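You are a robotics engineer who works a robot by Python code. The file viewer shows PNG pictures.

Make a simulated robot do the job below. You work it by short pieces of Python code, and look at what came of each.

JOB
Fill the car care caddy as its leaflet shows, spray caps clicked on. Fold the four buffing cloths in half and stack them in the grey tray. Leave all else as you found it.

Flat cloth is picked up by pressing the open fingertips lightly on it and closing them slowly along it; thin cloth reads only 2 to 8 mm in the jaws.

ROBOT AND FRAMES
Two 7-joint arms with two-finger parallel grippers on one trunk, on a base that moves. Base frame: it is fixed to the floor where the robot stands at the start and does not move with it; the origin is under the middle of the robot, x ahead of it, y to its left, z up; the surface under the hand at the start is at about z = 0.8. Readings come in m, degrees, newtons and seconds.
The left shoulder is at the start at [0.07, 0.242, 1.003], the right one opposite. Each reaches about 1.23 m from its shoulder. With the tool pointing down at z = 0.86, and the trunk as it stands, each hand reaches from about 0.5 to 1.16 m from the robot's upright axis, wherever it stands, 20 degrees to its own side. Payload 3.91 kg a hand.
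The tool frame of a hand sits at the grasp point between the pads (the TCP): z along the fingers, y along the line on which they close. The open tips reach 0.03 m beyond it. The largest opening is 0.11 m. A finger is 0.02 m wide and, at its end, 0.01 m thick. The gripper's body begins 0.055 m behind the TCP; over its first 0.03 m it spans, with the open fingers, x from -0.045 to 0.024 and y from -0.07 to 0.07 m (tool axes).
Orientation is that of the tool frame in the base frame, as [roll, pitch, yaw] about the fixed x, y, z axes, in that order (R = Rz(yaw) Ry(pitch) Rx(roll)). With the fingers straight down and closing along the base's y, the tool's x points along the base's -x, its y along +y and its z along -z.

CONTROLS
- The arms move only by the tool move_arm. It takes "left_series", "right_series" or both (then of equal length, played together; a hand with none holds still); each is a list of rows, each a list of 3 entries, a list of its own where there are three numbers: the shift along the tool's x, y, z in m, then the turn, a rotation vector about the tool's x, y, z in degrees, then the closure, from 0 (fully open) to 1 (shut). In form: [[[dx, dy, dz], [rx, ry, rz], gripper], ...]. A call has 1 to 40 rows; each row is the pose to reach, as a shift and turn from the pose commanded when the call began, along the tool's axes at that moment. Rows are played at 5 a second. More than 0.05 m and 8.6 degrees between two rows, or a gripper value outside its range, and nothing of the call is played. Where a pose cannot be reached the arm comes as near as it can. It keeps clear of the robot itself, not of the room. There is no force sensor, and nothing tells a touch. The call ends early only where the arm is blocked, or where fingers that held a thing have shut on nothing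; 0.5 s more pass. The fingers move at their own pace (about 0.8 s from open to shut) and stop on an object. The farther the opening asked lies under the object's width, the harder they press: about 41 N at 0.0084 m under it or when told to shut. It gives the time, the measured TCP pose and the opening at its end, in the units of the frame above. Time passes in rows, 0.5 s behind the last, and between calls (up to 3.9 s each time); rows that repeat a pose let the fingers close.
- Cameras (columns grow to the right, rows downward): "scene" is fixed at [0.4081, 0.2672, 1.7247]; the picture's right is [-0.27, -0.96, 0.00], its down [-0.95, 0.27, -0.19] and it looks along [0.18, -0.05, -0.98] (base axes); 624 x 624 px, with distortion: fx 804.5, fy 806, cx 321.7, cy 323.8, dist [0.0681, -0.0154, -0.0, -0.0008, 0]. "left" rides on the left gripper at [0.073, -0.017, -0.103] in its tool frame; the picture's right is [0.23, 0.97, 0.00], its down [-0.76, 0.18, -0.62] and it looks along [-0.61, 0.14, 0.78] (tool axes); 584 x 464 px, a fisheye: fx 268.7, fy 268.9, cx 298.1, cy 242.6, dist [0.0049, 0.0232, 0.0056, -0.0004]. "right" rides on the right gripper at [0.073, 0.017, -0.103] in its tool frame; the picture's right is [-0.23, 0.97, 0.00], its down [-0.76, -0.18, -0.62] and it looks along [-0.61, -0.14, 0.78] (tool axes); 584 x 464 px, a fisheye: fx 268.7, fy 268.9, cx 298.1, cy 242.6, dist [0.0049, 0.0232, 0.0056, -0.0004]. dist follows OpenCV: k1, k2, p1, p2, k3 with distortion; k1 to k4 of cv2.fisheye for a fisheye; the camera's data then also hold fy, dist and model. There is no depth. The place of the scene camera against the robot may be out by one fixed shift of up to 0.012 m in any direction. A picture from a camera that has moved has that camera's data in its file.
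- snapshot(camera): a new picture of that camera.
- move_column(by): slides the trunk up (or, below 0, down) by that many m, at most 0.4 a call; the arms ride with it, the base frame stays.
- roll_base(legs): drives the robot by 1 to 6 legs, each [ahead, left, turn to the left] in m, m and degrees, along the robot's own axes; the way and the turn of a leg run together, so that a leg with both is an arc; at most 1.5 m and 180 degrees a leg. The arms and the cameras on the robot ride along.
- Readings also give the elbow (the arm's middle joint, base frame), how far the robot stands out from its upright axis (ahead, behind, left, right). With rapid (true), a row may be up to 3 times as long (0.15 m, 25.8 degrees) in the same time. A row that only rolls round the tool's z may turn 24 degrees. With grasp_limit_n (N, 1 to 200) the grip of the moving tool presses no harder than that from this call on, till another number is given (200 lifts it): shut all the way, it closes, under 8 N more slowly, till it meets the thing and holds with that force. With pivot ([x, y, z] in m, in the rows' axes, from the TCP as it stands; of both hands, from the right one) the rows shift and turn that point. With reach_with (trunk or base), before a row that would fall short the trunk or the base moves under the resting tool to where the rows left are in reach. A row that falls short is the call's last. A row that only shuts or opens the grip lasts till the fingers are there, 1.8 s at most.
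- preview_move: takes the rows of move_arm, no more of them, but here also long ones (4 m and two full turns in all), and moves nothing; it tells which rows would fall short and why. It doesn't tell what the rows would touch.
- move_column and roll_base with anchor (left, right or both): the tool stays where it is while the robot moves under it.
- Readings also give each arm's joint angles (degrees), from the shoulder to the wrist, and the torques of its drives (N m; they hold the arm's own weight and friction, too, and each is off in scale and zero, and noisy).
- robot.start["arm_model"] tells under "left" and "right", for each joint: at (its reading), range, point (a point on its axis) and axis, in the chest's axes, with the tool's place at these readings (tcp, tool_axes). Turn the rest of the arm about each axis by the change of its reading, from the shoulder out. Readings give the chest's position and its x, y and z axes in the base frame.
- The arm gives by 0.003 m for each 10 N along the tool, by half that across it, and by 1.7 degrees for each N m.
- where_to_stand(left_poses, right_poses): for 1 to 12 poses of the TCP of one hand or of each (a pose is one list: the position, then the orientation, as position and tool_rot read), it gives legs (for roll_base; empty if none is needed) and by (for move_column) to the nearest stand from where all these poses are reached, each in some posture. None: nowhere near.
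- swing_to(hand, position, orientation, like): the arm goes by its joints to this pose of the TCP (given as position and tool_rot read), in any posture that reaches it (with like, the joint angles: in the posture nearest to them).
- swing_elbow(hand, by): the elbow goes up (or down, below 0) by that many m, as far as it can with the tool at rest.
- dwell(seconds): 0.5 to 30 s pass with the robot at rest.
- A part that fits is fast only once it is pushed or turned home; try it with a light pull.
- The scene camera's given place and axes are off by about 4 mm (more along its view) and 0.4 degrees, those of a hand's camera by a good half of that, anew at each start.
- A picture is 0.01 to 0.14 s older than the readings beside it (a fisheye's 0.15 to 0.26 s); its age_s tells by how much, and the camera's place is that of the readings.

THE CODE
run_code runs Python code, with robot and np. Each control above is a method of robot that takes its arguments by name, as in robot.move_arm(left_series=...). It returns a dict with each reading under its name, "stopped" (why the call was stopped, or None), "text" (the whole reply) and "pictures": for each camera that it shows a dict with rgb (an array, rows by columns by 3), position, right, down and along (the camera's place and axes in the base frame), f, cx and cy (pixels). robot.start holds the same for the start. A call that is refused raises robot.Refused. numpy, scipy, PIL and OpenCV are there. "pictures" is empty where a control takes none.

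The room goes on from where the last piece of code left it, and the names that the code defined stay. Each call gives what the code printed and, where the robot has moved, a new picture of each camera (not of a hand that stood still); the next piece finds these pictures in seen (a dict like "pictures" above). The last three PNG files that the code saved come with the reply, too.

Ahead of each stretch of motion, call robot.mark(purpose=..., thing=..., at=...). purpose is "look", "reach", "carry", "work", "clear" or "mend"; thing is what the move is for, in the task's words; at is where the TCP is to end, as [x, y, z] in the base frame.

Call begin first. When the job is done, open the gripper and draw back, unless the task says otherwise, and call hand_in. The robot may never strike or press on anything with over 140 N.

Request:
begin()

```text
The code runs in /workdir/runs/start0.
time_s: 0.0
left_position: [0.4087, 0.5501, 1.0044]
left_tool_rot: [-179.9, -0.1, 179.9]
left_width: 0.11
left_joint angles: [-59.0, 80.1, 89.8, 132.2, 107.4, -115.5, 36.2]
left_joint torques: [6.01, 14.32, 19.24, -3.47, 0.18, -0.07, -0.1]
left_elbow: [0.022, 0.782, 0.973]
right_position: [0.5381, 0.0702, 0.9668]
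right_tool_rot: [-179.8, -0.2, -179.9]
right_width: 0.11
right_joint angles: [100.0, 23.9, -80.9, 121.1, -75.5, 96.3, -81.4]
right_joint torques: [42.29, -0.48, 14.31, 2.69, 0.45, 0.04, -0.03]
right_elbow: [0.57, -0.428, 1.097]
trunk travel left (down, up): [-0.448, 0.492]
robot x, y, heading: [0.0006, 0.001, 0.1]
stands out: [0.66, 0.27, 0.87, 0.5]
chest position: [0.0065, 0.0038, 1.0018]
chest axes: [[1.0, -0.0002, -0.0065], [0.0001, 1.0, -0.0038], [0.0065, 0.0038, 1.0]]
at 0 s; pictures: scene, right, left
```

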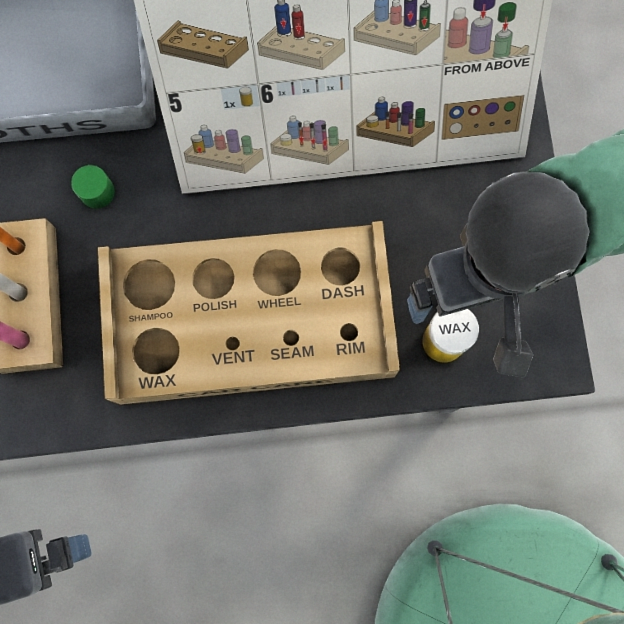

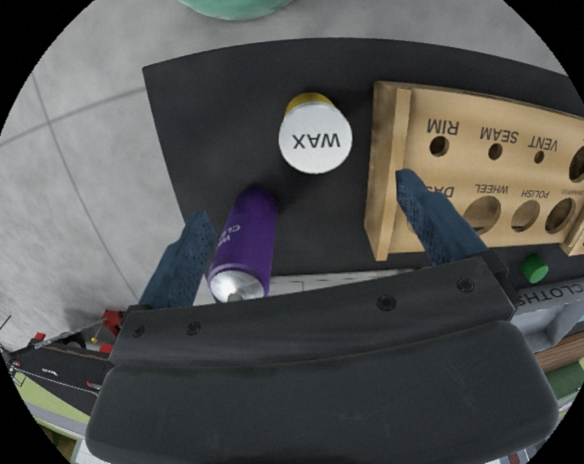

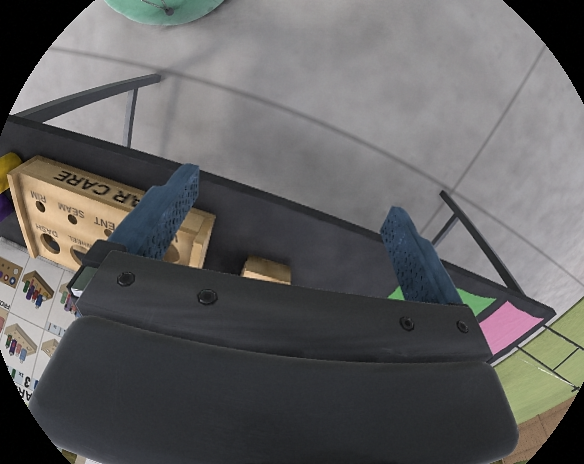

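```python
import os, json
from PIL import Image
import cv2
print(os.getcwd(), os.listdir('.'))
s=robot.start
for k,v in s.items():
    if k!='pictures': print(k, v if k!='text' else '')
for c,p in s['pictures'].items():
    print(c,{k:v for k,v in p.items() if k!='rgb'})
im=Image.fromarray(s['pictures']['scene']['rgb'])
im.resize((1560,1560),Image.LANCZOS).save('a.png')
im.crop((130,0,560,200)).resize((1720,800),Image.LANCZOS).save('b.png')
print([m for m in dir(robot) if not m.startswith('_')])
```

```text
/workdir/runs/start0 ['now.json', '.link', '.new', '.mark', '.shown', 'printed.txt', 'pics']
stopped None
text 
time_s 0.0
left_position [0.4087, 0.5501, 1.0044]
left_tool_rot [-179.9, -0.1, 179.9]
left_width 0.11
left_joint angles [-59.0, 80.1, 89.8, 132.2, 107.4, -115.5, 36.2]
left_joint torques [6.01, 14.32, 19.24, -3.47, 0.18, -0.07, -0.1]
left_elbow [0.022, 0.782, 0.973]
right_position [0.5381, 0.0702, 0.9668]
right_tool_rot [-179.8, -0.2, -179.9]
right_width 0.11
right_joint angles [100.0, 23.9, -80.9, 121.1, -75.5, 96.3, -81.4]
right_joint torques [42.29, -0.48, 14.31, 2.69, 0.45, 0.04, -0.03]
right_elbow [0.57, -0.428, 1.097]
trunk travel left (down, up) [-0.448, 0.492]
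robot x, y, heading [0.0006, 0.001, 0.1]
stands out [0.66, 0.27, 0.87, 0.5]
chest position [0.0065, 0.0038, 1.0018]
chest axes [[1.0, -0.0002, -0.0065], [0.0001, 1.0, -0.0038], [0.0065, 0.0038, 1.0]]
arm_model {'left': {'at': [-59.02, 80.11, 89.83, 132.23, 107.37, -115.46, 36.18], 'range': [[-66.0, 170.0], [-23.0, 147.0], [-147.0, 147.0], [2.0, 144.0], [-164.0, 164.0], [-115.0, 115.0], [-172.0, 172.0]], 'point': [[0.0635, 0.152, 0.0017], [0.0635, 0.2387, 0.0021], [0.0397, 0.3985, -0.0118], [0.0154, 0.7779, -0.0253], [0.1478, 0.7235, 0.0547], [0.3932, 0.5414, 0.2026], [0.3938, 0.5417, 0.1476]], 'axis': [[0.0, -1.0, -0.0038], [0.5203, 0.0033, -0.854], [0.1468, -0.9855, 0.0856], [0.5178, 0.0028, -0.8555], [-0.7227, 0.5365, -0.4357], [-0.5915, -0.8062, -0.0116], [-0.0121, -0.0056, 0.9999]], 'slides': [False, False, False, False, False, False, False], 'tcp': [0.3955, 0.5424, 0.0126], 'tool_axes': [[-0.9999, 0.0016, -0.0121], [0.0015, 1.0, 0.0056], [0.0121, 0.0056, -0.9999]]}, 'right': {'at': [100.0, 23.93, -80.94, 121.07, -75.5, 96.35, -81.41], 'range': [[-66.0, 170.0], [-23.0, 147.0], [-147.0, 147.0], [2.0, 144.0], [-164.0, 164.0], [-115.0, 115.0], [-172.0, 172.0]], 'point': [[0.0635, -0.1597, 0.0005], [0.0635, -0.2463, 0.0002], [0.2094, -0.3123, 0.0266], [0.5633, -0.4326, 0.0969], [0.5748, -0.2714, 0.1246], [0.5237, 0.062, 0.163], [0.5242, 0.0623, 0.108]], 'axis': [[0.0, -1.0, -0.0038], [0.18, 0.0038, -0.9837], [0.8991, -0.4063, 0.1629], [-0.2405, -0.1476, 0.9594], [-0.1507, 0.9821, 0.1133], [-0.9886, -0.1505, -0.01], [0.0095, 0.0042, -0.9999]], 'slides': [False, False, False, False, False, False, False], 'tcp': [0.5255, 0.0628, -0.027], 'tool_axes': [[-1.0, -0.0011, -0.0095], [-0.0012, 1.0, 0.0042], [0.0095, 0.0042, -0.9999]]}}
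scene {'position': array([0.4081, 0.2672, 1.7247]), 'right': array([-0.2704, -0.9628,  0.    ]), 'down': array([-0.946 ,  0.2657, -0.1855]), 'along': array([ 0.1786, -0.0502, -0.9826]), 'f': 804.5, 'cx': 321.7, 'cy': 323.8, 'fy': 806.0, 'dist': array([ 0.0681, -0.0154, -0.    , -0.0008,  0.    ]), 'model': 'radial', 'age_s': 0.069}
right {'position': array([0.4646, 0.0874, 1.0706]), 'right': array([ 0.2267,  0.974 , -0.0025]), 'down': array([ 0.7642, -0.1764,  0.6204]), 'along': array([ 0.6039, -0.1425, -0.7842]), 'f': 268.7, 'cx': 298.1, 'cy': 242.6, 'fy': 268.9, 'dist': array([ 0.0049,  0.0232,  0.0056, -0.0004]), 'model': 'fisheye', 'age_s': 0.174}
left {'position': array([0.3363, 0.5344, 1.1077]), 'right': array([-2.248e-01,  9.744e-01,  1.000e-04]), 'down': array([0.763 , 0.176 , 0.6219]), 'along': array([ 0.606 ,  0.1399, -0.7831]), 'f': 268.7, 'cx': 298.1, 'cy': 242.6, 'fy': 268.9, 'dist': array([ 0.0049,  0.0232,  0.0056, -0.0004]), 'model': 'fisheye', 'age_s': 0.24}
['Refused', 'start']
at 0 s; pictures: a.png, b.png
```

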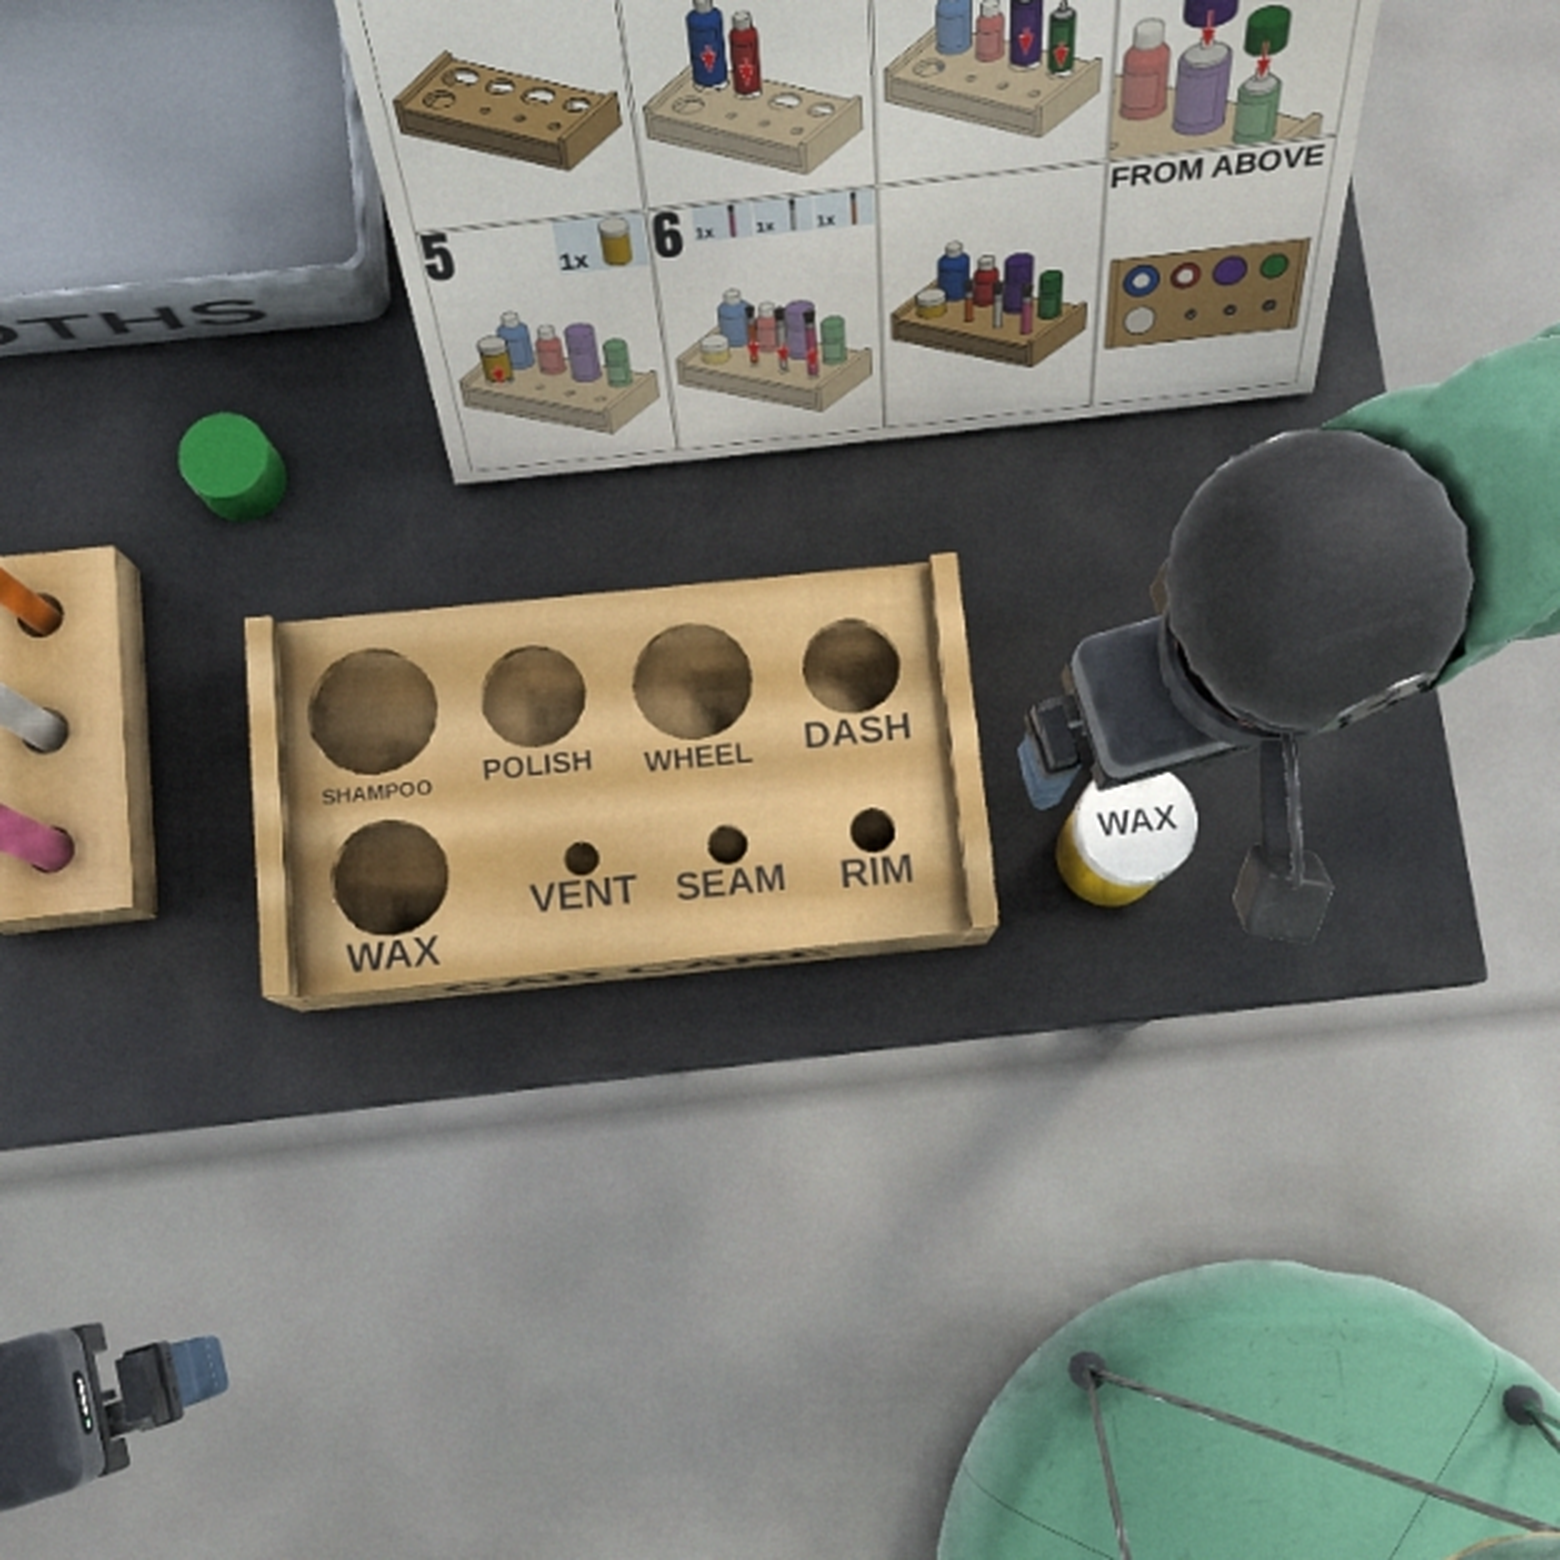

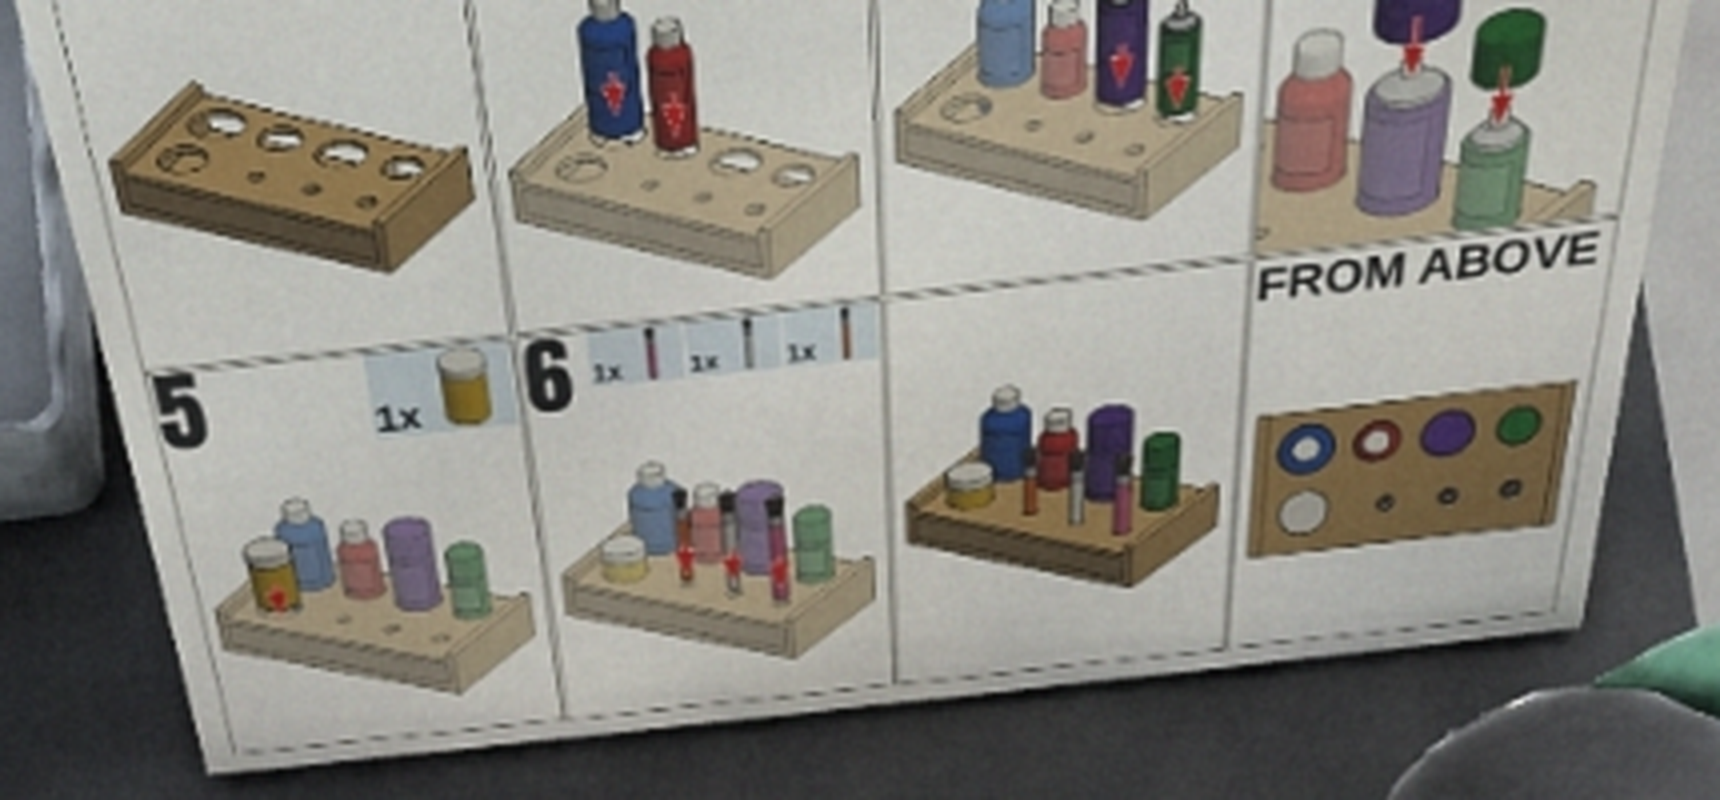

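```python
from scipy.spatial.transform import Rotation as Rot
from PIL import ImageDraw
def camR(p): return np.array([p['right'],p['down'],p['along']],float)
def ray(p,uv):
    uv=np.array(uv,float).reshape(-1,1,2)
    K=np.array([[p['f'],0,p['cx']],[0,p.get('fy',p['f']),p['cy']],[0,0,1.]])
    if p.get('model')=='fisheye':
        x=(uv[:,0,0]-p['cx'])/p['f']; y=(uv[:,0,1]-p['cy'])/p['fy']
        td=np.hypot(x,y); th=td.copy(); k=p['dist']
        for _ in range(30):
            t2=th*th
            f=th*(1+k[0]*t2+k[1]*t2**2+k[2]*t2**3+k[3]*t2**4)-td
            df=1+3*k[0]*t2+5*k[1]*t2**2+7*k[2]*t2**3+9*k[3]*t2**4
            th-=f/df
        sc=np.sin(th)/np.maximum(td,1e-9)
        d=np.stack([x*sc,y*sc,np.cos(th)],1)
    else:
        n=cv2.undistortPoints(uv,K,np.array(p['dist'],float)).reshape(-1,2)
        d=np.c_[n,np.ones(len(n))]
    d=d@camR(p); d/=np.linalg.norm(d,axis=1)[:,None]
    return d
def onz(p,uv,z):
    d=ray(p,uv); o=np.array(p['position'],float)
    t=(z-o[2])/d[:,2]
    r=o+d*t[:,None]
    return r[0] if np.ndim(uv)==1 else r
def proj(p,P):
    one=np.ndim(P)==1
    P=np.array(P,float).reshape(-1,3)
    c=(P-np.array(p['position']))@camR(p).T
    if p.get('model')=='fisheye':
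        r=np.hypot(c[:,0],c[:,1]); th=np.arctan2(r,c[:,2]); k=p['dist']; t2=th*th
        td=th*(1+k[0]*t2+k[1]*t2**2+k[2]*t2**3+k[3]*t2**4)
        u=p['cx']+p['f']*td*c[:,0]/np.maximum(r,1e-12); v=p['cy']+p['fy']*td*c[:,1]/np.maximum(r,1e-12)
    else:
        x=c[:,0]/c[:,2]; y=c[:,1]/c[:,2]; k1,k2,p1,p2,k3=p['dist']; r2=x*x+y*y
        f=1+k1*r2+k2*r2**2+k3*r2**3
        xd=x*f+2*p1*x*y+p2*(r2+2*x*x); yd=y*f+p1*(r2+2*y*y)+2*p2*x*y
        u=p['cx']+p['f']*xd; v=p['cy']+p['fy']*yd
    r=np.stack([u,v],1)
    return r[0] if one else r
def tri(obs):
    A=np.zeros((3,3)); b=np.zeros(3)
    for p,uv in obs:
        d=ray(p,uv)[0]; M=np.eye(3)-np.outer(d,d); A+=M; b+=M@np.array(p['position'])
    X=np.linalg.solve(A,b)
    return X,[np.round(proj(p,X)-np.array(uv),1) for p,uv in obs]
def zoom(p,box,name,scale=4,grid=True,pts=None,step=None):
    im=Image.fromarray(p['rgb']).crop(box); w,h=im.size
    im=im.resize((int(w*scale),int(h*scale)),Image.BICUBIC); d=ImageDraw.Draw(im)
    if grid:
        st=step or (10 if scale>=6 else 20)
        for u in range((box[0]//st+1)*st,box[2],st):
            x=(u-box[0]+.5)*scale; d.line([(x,0),(x,8)],fill=(255,255,0)); d.text((x+2,8),str(u),fill=(255,255,0))
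        for v in range((box[1]//st+1)*st,box[3],st):
            y=(v-box[1]+.5)*scale; d.line([(0,y),(8,y)],fill=(255,255,0)); d.text((10,y-5),str(v),fill=(255,255,0))
    if pts is not None:
        for u,v in np.reshape(pts,(-1,2)):
            x=(u-box[0]+.5)*scale; y=(v-box[1]+.5)*scale
            d.ellipse([x-1.5,y-1.5,x+1.5,y+1.5],fill=(255,0,0))
    if name: im.save(name)
    return im
def ortho(p,z,x0,x1,y0,y1,name,res=0.001,grid=0.05,gain=1.0):
    # top view: up = +x, left = +y
    xs=np.arange(x1,x0,-res); ys=np.arange(y1,y0,-res)
    X,Y=np.meshgrid(xs,ys,indexing='ij')
    uv=proj(p,np.stack([X.ravel(),Y.ravel(),np.full(X.size,z)],1)).reshape(*X.shape,2).astype(np.float32)
    im=cv2.remap(p['rgb'],uv[...,0],uv[...,1],cv2.INTER_CUBIC)
    im=Image.fromarray(np.clip(im*gain,0,255).astype(np.uint8)); d=ImageDraw.Draw(im)
    if grid:
        for x in np.arange(np.ceil(x0/grid)*grid,x1,grid):
            r=(x1-x)/res; d.line([(0,r),(10,r)],fill=(255,255,0)); d.text((12,r-5),'%.2f'%x,fill=(255,255,0))
            for y in np.arange(np.ceil(y0/grid)*grid,y1,grid):
                c=(y1-y)/res; d.point([(c,r),(c+1,r),(c-1,r),(c,r+1),(c,r-1)],fill=(255,255,0))
        for y in np.arange(np.ceil(y0/grid)*grid,y1,grid):
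            c=(y1-y)/res; d.line([(c,0),(c,10)],fill=(255,255,0)); d.text((c+2,10),'%.2f'%y,fill=(255,255,0))
    if name: im.save(name)
    return im
P0=robot.start['pictures']
for c in ['left','right']:
    Image.fromarray(P0[c]['rgb']).rotate(180).resize((584*3,464*3),Image.BICUBIC).save(c+'.png')
ortho(P0['scene'],0.8,0.2,1.1,-0.3,0.75,'a.png',res=0.001)
```

```text
at 0 s; pictures: left.png, right.png, a.png
```

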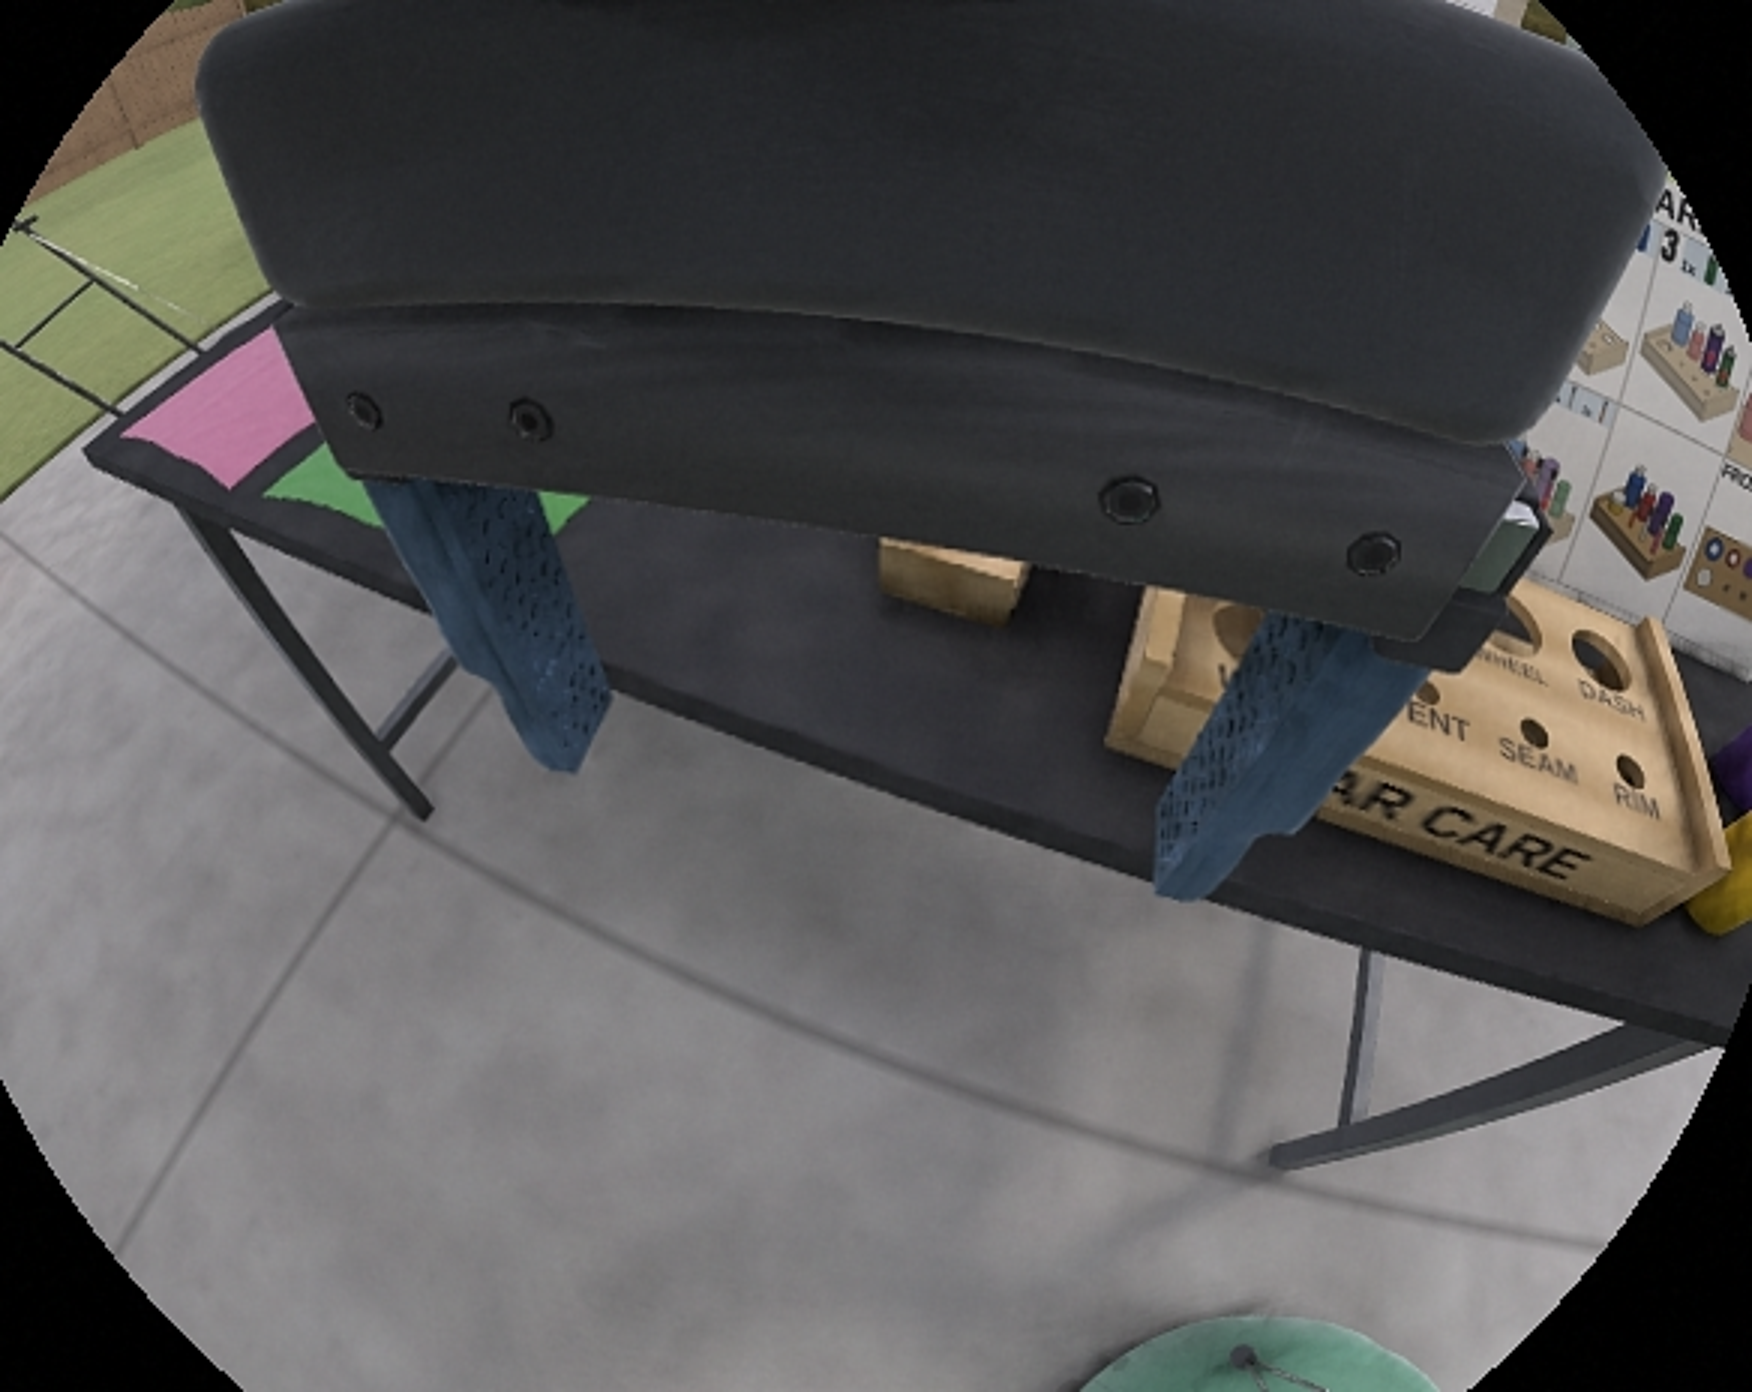

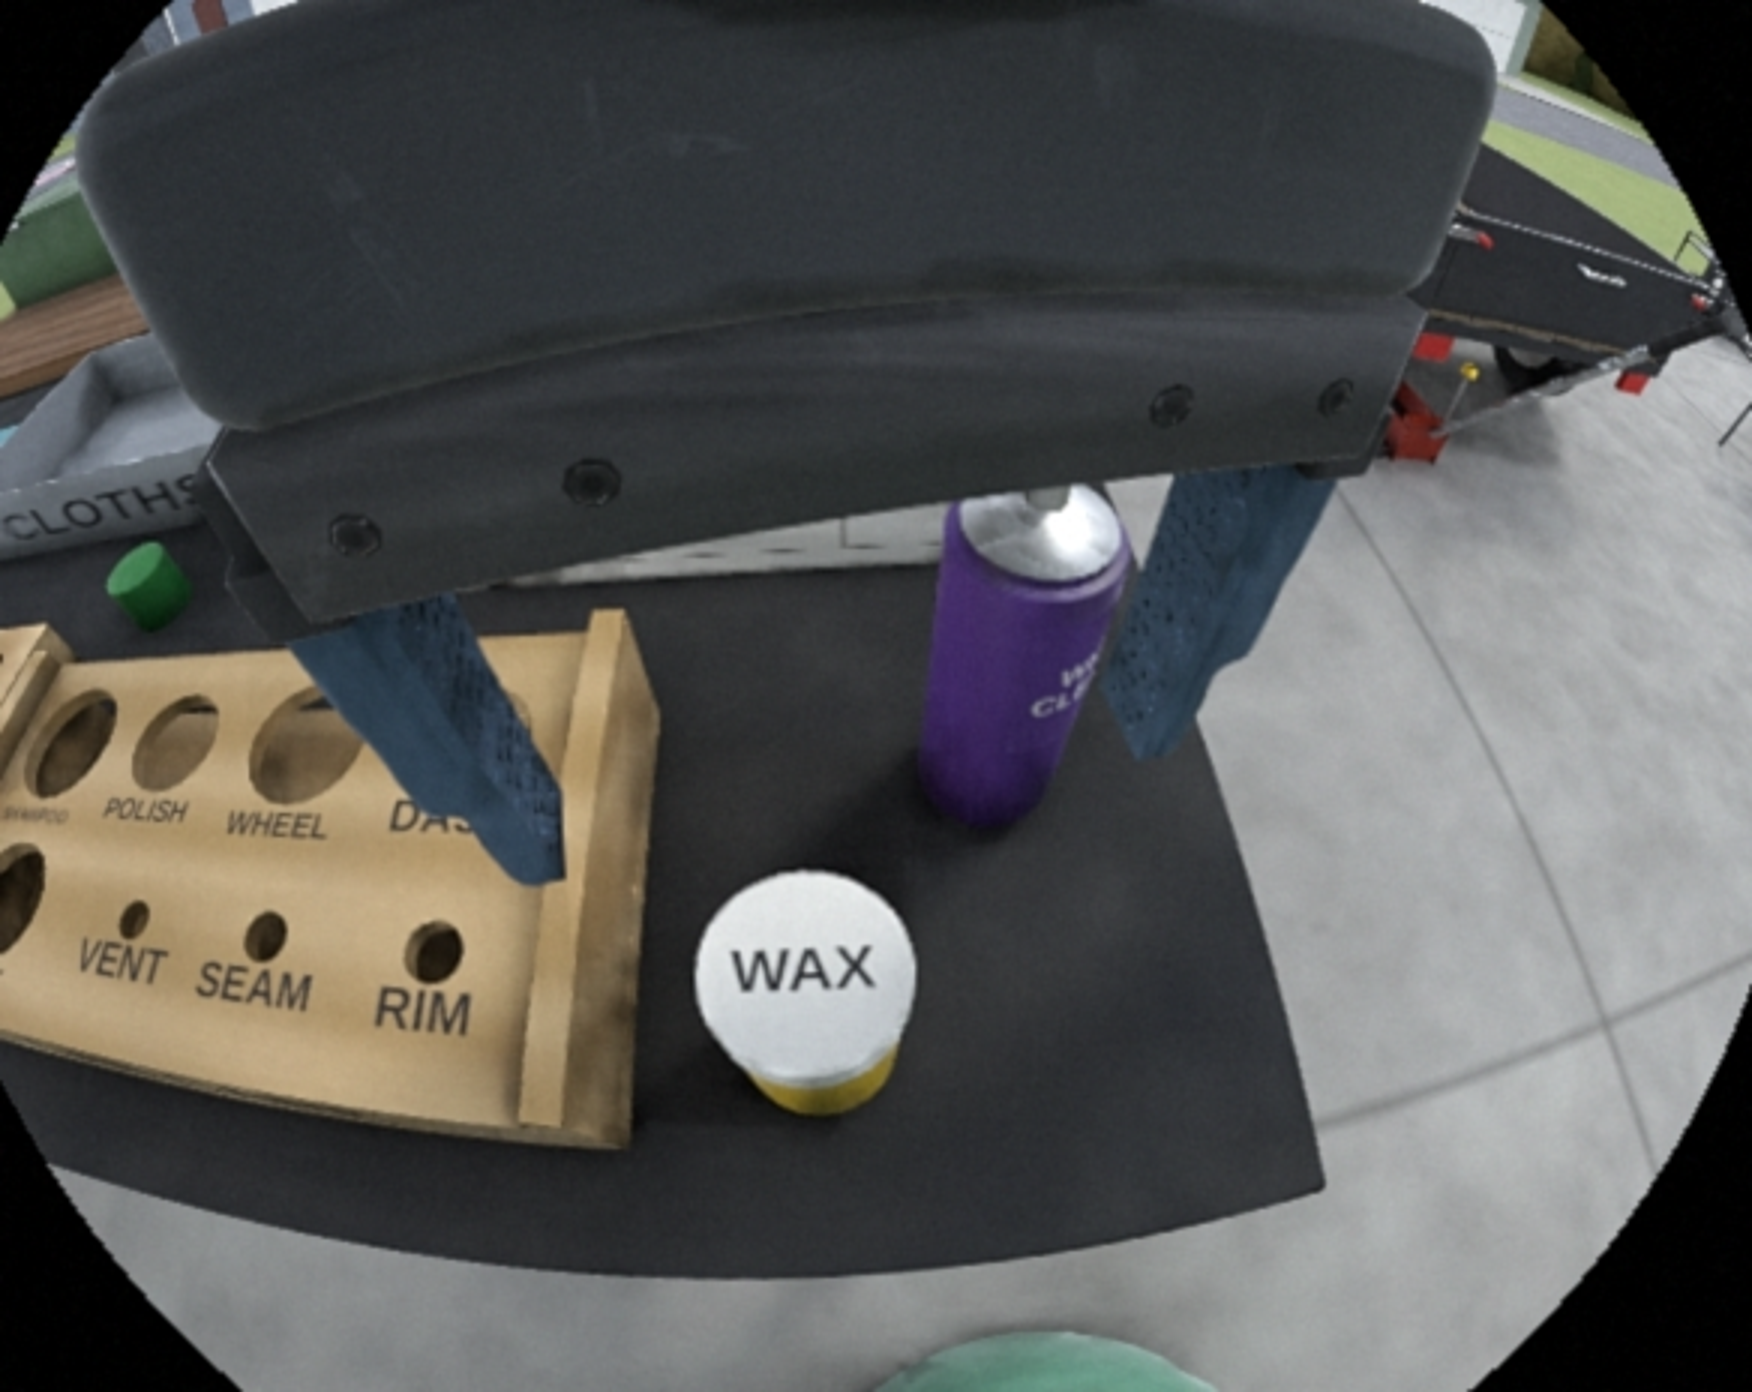

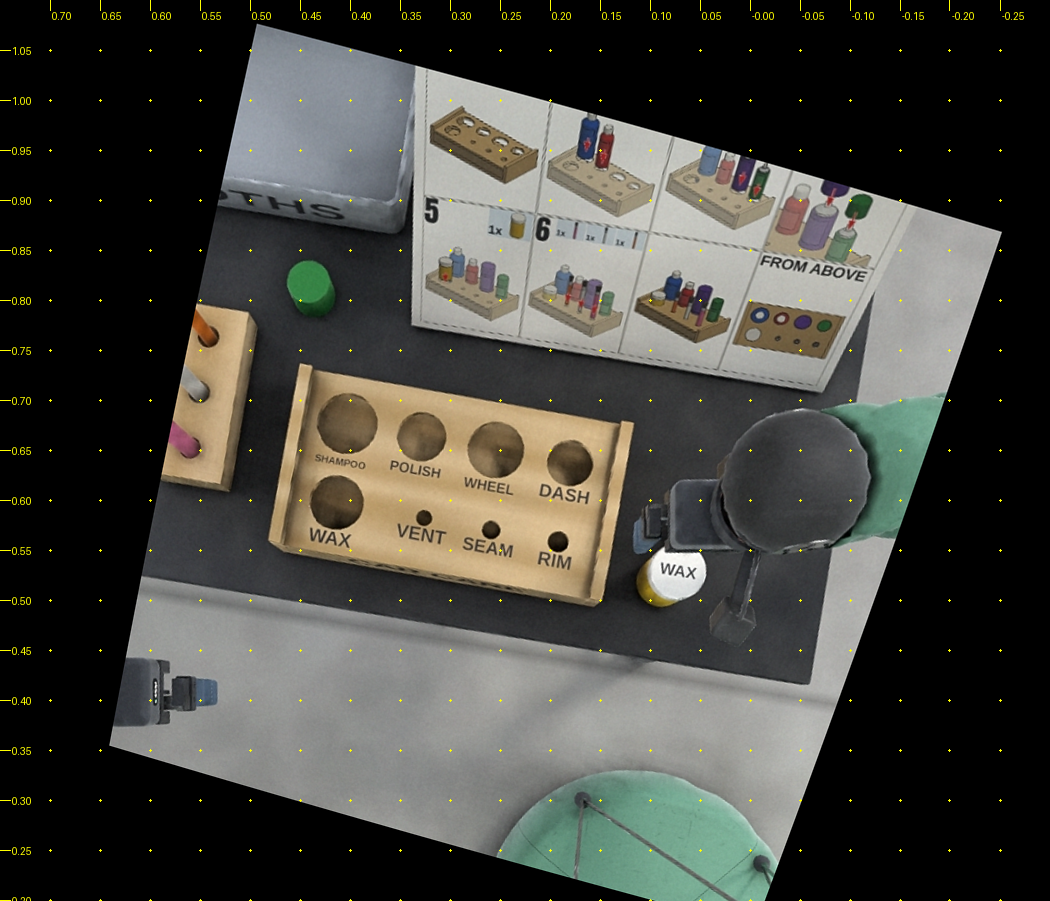

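```python
ortho(P0['left'],0.8,0.3,1.5,-0.1,1.9,'a.png',res=0.0015,grid=0.1)
ortho(P0['right'],0.8,0.3,1.5,-0.3,1.2,'b.png',res=0.0012,grid=0.1)
# table corner, triangulated
print(tri([(P0['scene'],(594.3,391.5)),(P0['right'],(583-1325/3+.33,463-1188/3+.33))]))
for nm,a,b in [('rim',(872/2.5-.3,830/2.5-.3),(434,951)),('seam',(727.5/2.5-.3,844/2.5-.3),(265,936)),('vent',(582/2.5-.3,858/2.5-.3),(134,919)),('wax',(1137/2.5-.3,820/2.5-.3),(804,969))]:
    print(nm,tri([(P0['scene'],a),(P0['right'],(583-b[0]/3+.33,463-b[1]/3+.33))]))
```

```text
(array([ 0.41777212, -0.05633752,  0.81192973]), [array([ 1. , -1.8]), array([ 0.9, -2.2])])
rim (array([0.55178777, 0.19591322, 0.85289394]), [array([ 0.2, -1.7]), array([ 0.6, -1.9])])
seam (array([0.56241609, 0.25903044, 0.85506053]), [array([ 0.1, -1.5]), array([ 0.5, -1.6])])
vent (array([0.57357524, 0.3219769 , 0.85550417]), [array([ 0.1, -1.5]), array([ 0.4, -1.4])])
wax (array([0.52086681, 0.08750484, 0.87994684]), [array([ 0.8, -1.8]), array([ 1.3, -2.4])])
at 0 s; pictures: a.png, b.png
```

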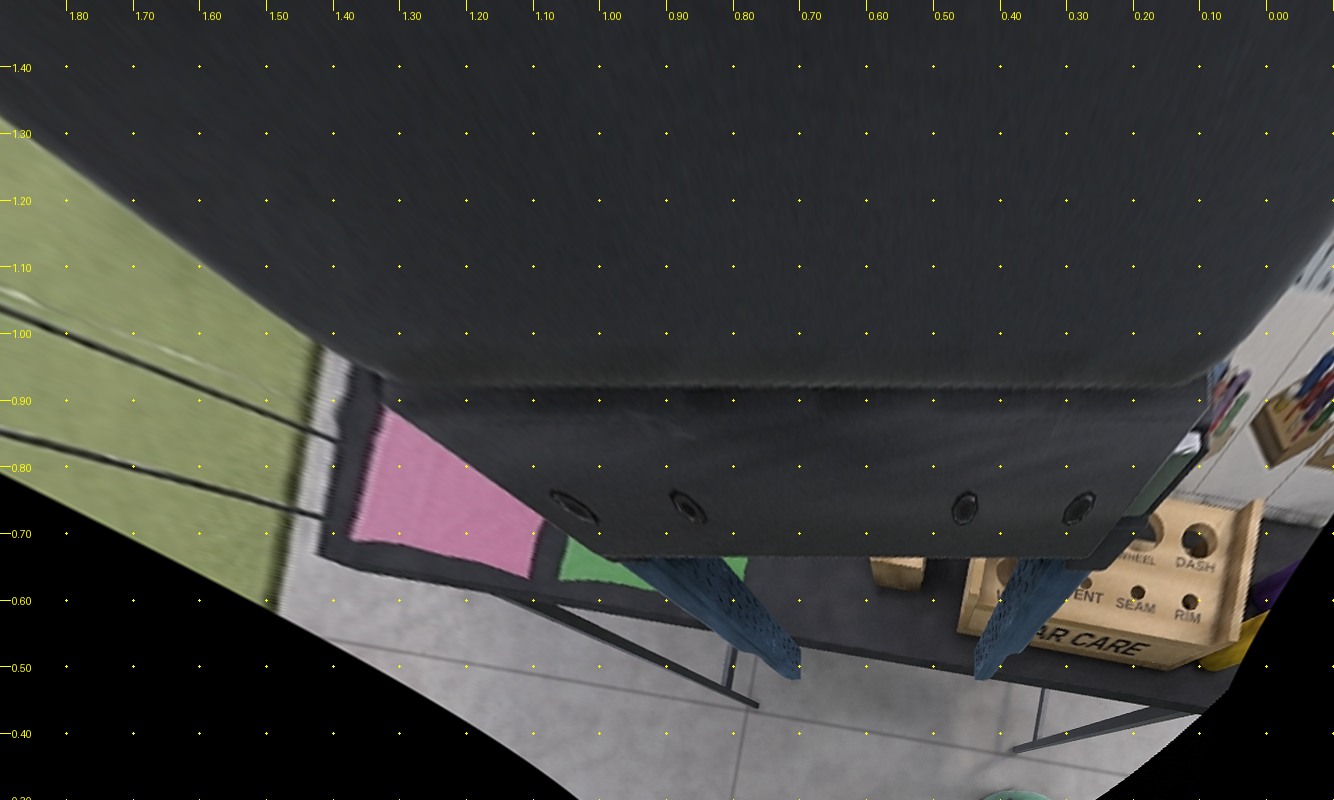

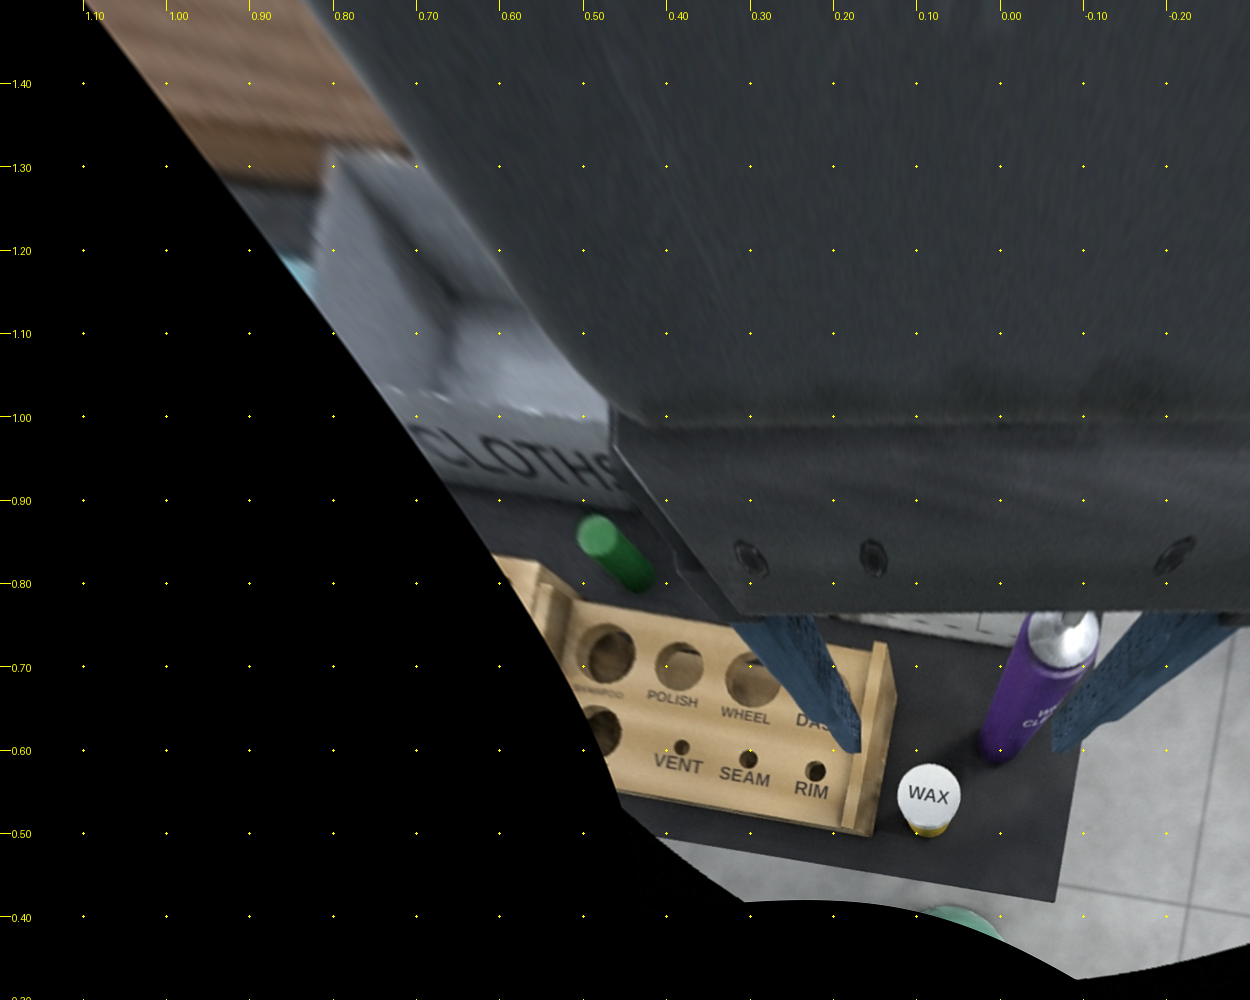

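```python
from scipy.spatial.transform import Slerp
def eul(r): return Rot.from_euler('xyz',r,degrees=True)
ST={'last':robot.start}
GR={'left':0.0,'right':0.0}
CMD={}
def meas(h):
    r=ST['last']; return np.array(r[h+'_position'],float),eul(r[h+'_tool_rot'])
for h in ('left','right'): CMD[h]=meas(h)
DOWN=eul([180,0,180])
def Rz(a): return Rot.from_euler('z',a,degrees=True)
def Ry(a): return Rot.from_euler('y',a,degrees=True)
def Rx(a): return Rot.from_euler('x',a,degrees=True)
def ori(yaw=0,pitch=0,roll=0):
    # pitch>0: fingers lean ahead (along yaw direction); pitch 90 = level
    return Rz(yaw)*Ry(-pitch)*Rx(roll)*DOWN
def gw(w): return float(np.clip(1-w/0.11,0,1))
def dense(p0,R0,g0,wps,blend=0.03):
    # wps: list of (pos,R,grip[,speed m/row]); None keeps the last value
    P=[np.array(p0,float)];Rs=[R0];G=[g0];V=[]
    for w in wps:
        P.append(P[-1] if w[0] is None else np.array(w[0],float)); Rs.append(Rs[-1] if w[1] is None else w[1])
        G.append(G[-1] if len(w)<3 or w[2] is None else w[2]); V.append(w[3] if len(w)>3 else 0.042)
    T=[0.]
    for i in range(len(wps)):
        d=np.linalg.norm(P[i+1]-P[i]); a=np.degrees((Rs[i].inv()*Rs[i+1]).magnitude())
        T.append(T[-1]+max(d/V[i],a/7.6,abs(G[i+1]-G[i])/0.3,1e-3))
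    return np.array(T),np.array(P),Rot.concatenate(Rs),np.array(G)
def sample(D,n=None,ease=True):
    T,P,Rs,G=D; L=T[-1]
    e=1.0 if ease and L>2 else 0.0
    if n is None: n=int(np.ceil(L+e))
    n=max(n,1)
    w=np.ones(n)
    if e and n>=3: w[0]=w[-1]=0.5
    t=np.minimum(np.cumsum(w)/w.sum()*L,L)
    sl=Slerp(T,Rs)
    return [(np.array([np.interp(x,T,P[:,k]) for k in range(3)]),sl(x),float(np.interp(x,T,G))) for x in t]
def torows(base,poses):
    p0,R0=base
    return [[R0.inv().apply(p-p0).round(5).tolist(),np.degrees((R0.inv()*R).as_rotvec()).round(3).tolist(),float(np.clip(g,0,1))] for p,R,g in poses]
def rep(r,hs=('left','right')):
    ST['last']=r
    for h in hs: print(h,r[h+'_position'],r[h+'_tool_rot'],'w',r[h+'_width'],'q',r[h+'_joint angles'],'el',r[h+'_elbow'])
    if r['stopped']: print('STOPPED',r['stopped']); print(r['text'][:900])
def play(poses,quiet=False,**kw):
    hs=list(poses); n=len(poses[hs[0]]); r=None
    for i in range(0,n,40):
        a={h+'_series':torows(CMD[h],poses[h][i:i+40]) for h in hs}
        r=robot.move_arm(**a,**kw); ST['last']=r
        for h in hs:
            p,R,g=poses[h][i:i+40][-1]; CMD[h]=(p,R); GR[h]=g
        if r['stopped']:
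            for h in hs: CMD[h]=meas(h)
            break
    if not quiet or r['stopped']: rep(r,hs)
    return r
def plan(left=None,right=None,hold=0):
    W={h:w for h,w in (('left',left),('right',right)) if w}
    D={h:dense(*CMD[h],GR[h],w) for h,w in W.items()}
    n=max(len(sample(d)) for d in D.values())
    poses={h:sample(D[h],n) for h in D}
    for h in poses: poses[h]+= [poses[h][-1]]*hold
    return poses
def go(left=None,right=None,hold=0,quiet=False,**kw):
    return play(plan(left,right,hold),quiet=quiet,**kw)
def prev(left=None,right=None):
    poses=plan(left,right)
    a={}
    for h in poses:
        ps=poses[h]
        if len(ps)>40: ps=[ps[int(round(i))] for i in np.linspace(0,len(ps)-1,40)]
        a[h+'_series']=torows(CMD[h],ps)
    r=robot.preview_move(**a); print(r['text']); return r
def grip(h,g,n=1,**kw):
    return play({h:[(CMD[h][0],CMD[h][1],g)]*n},**kw)
def snap(c):
    return robot.snapshot(camera=c)['pictures'][c]
def up180(p,name,s=2.5):
    Image.fromarray(p['rgb']).rotate(180).resize((int(584*s),int(464*s)),Image.BICUBIC).save(name)
r=prev(left=[([0.48,0.68,1.25],ori(0,30))])
print({k:v for k,v in r.items() if k not in('text','pictures')})
```

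```text
every row is in reach
{'stopped': None, 'every row is in reach': ''}
at 0 s; pictures: scene
```

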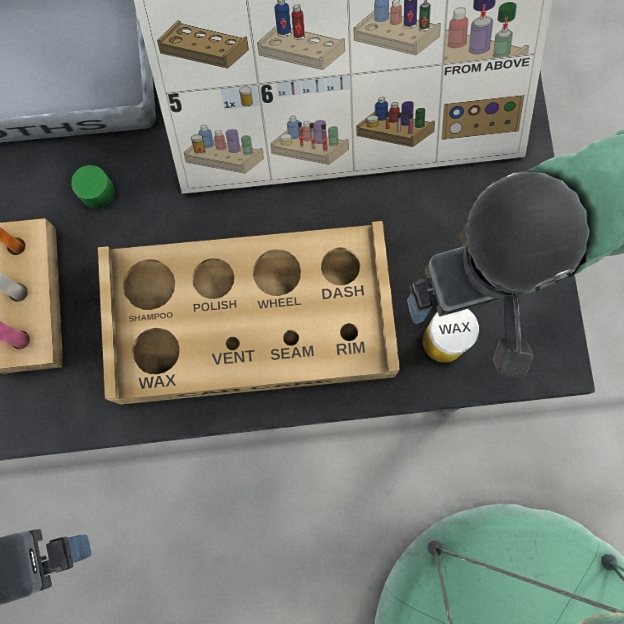

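```python
robot.mark(purpose="look",thing="bottles, spray cans, caps and cloths on the table",at=[0.50,0.68,1.25])
r=go(left=[([0.50,0.68,1.25],ori(-5,32))])
print(r['pictures'].keys())
L1=snap('left'); up180(L1,'a.png',3)
```

```text
left [0.4986, 0.6782, 1.2519] [180.0, 32.1, 175.0] w 0.11 q [-41.6, 89.7, 94.2, 106.4, 98.3, -108.7, 13.5] el [0.091, 0.783, 1.03]
dict_keys([])
at 3 s; pictures: scene, left, a.png
```

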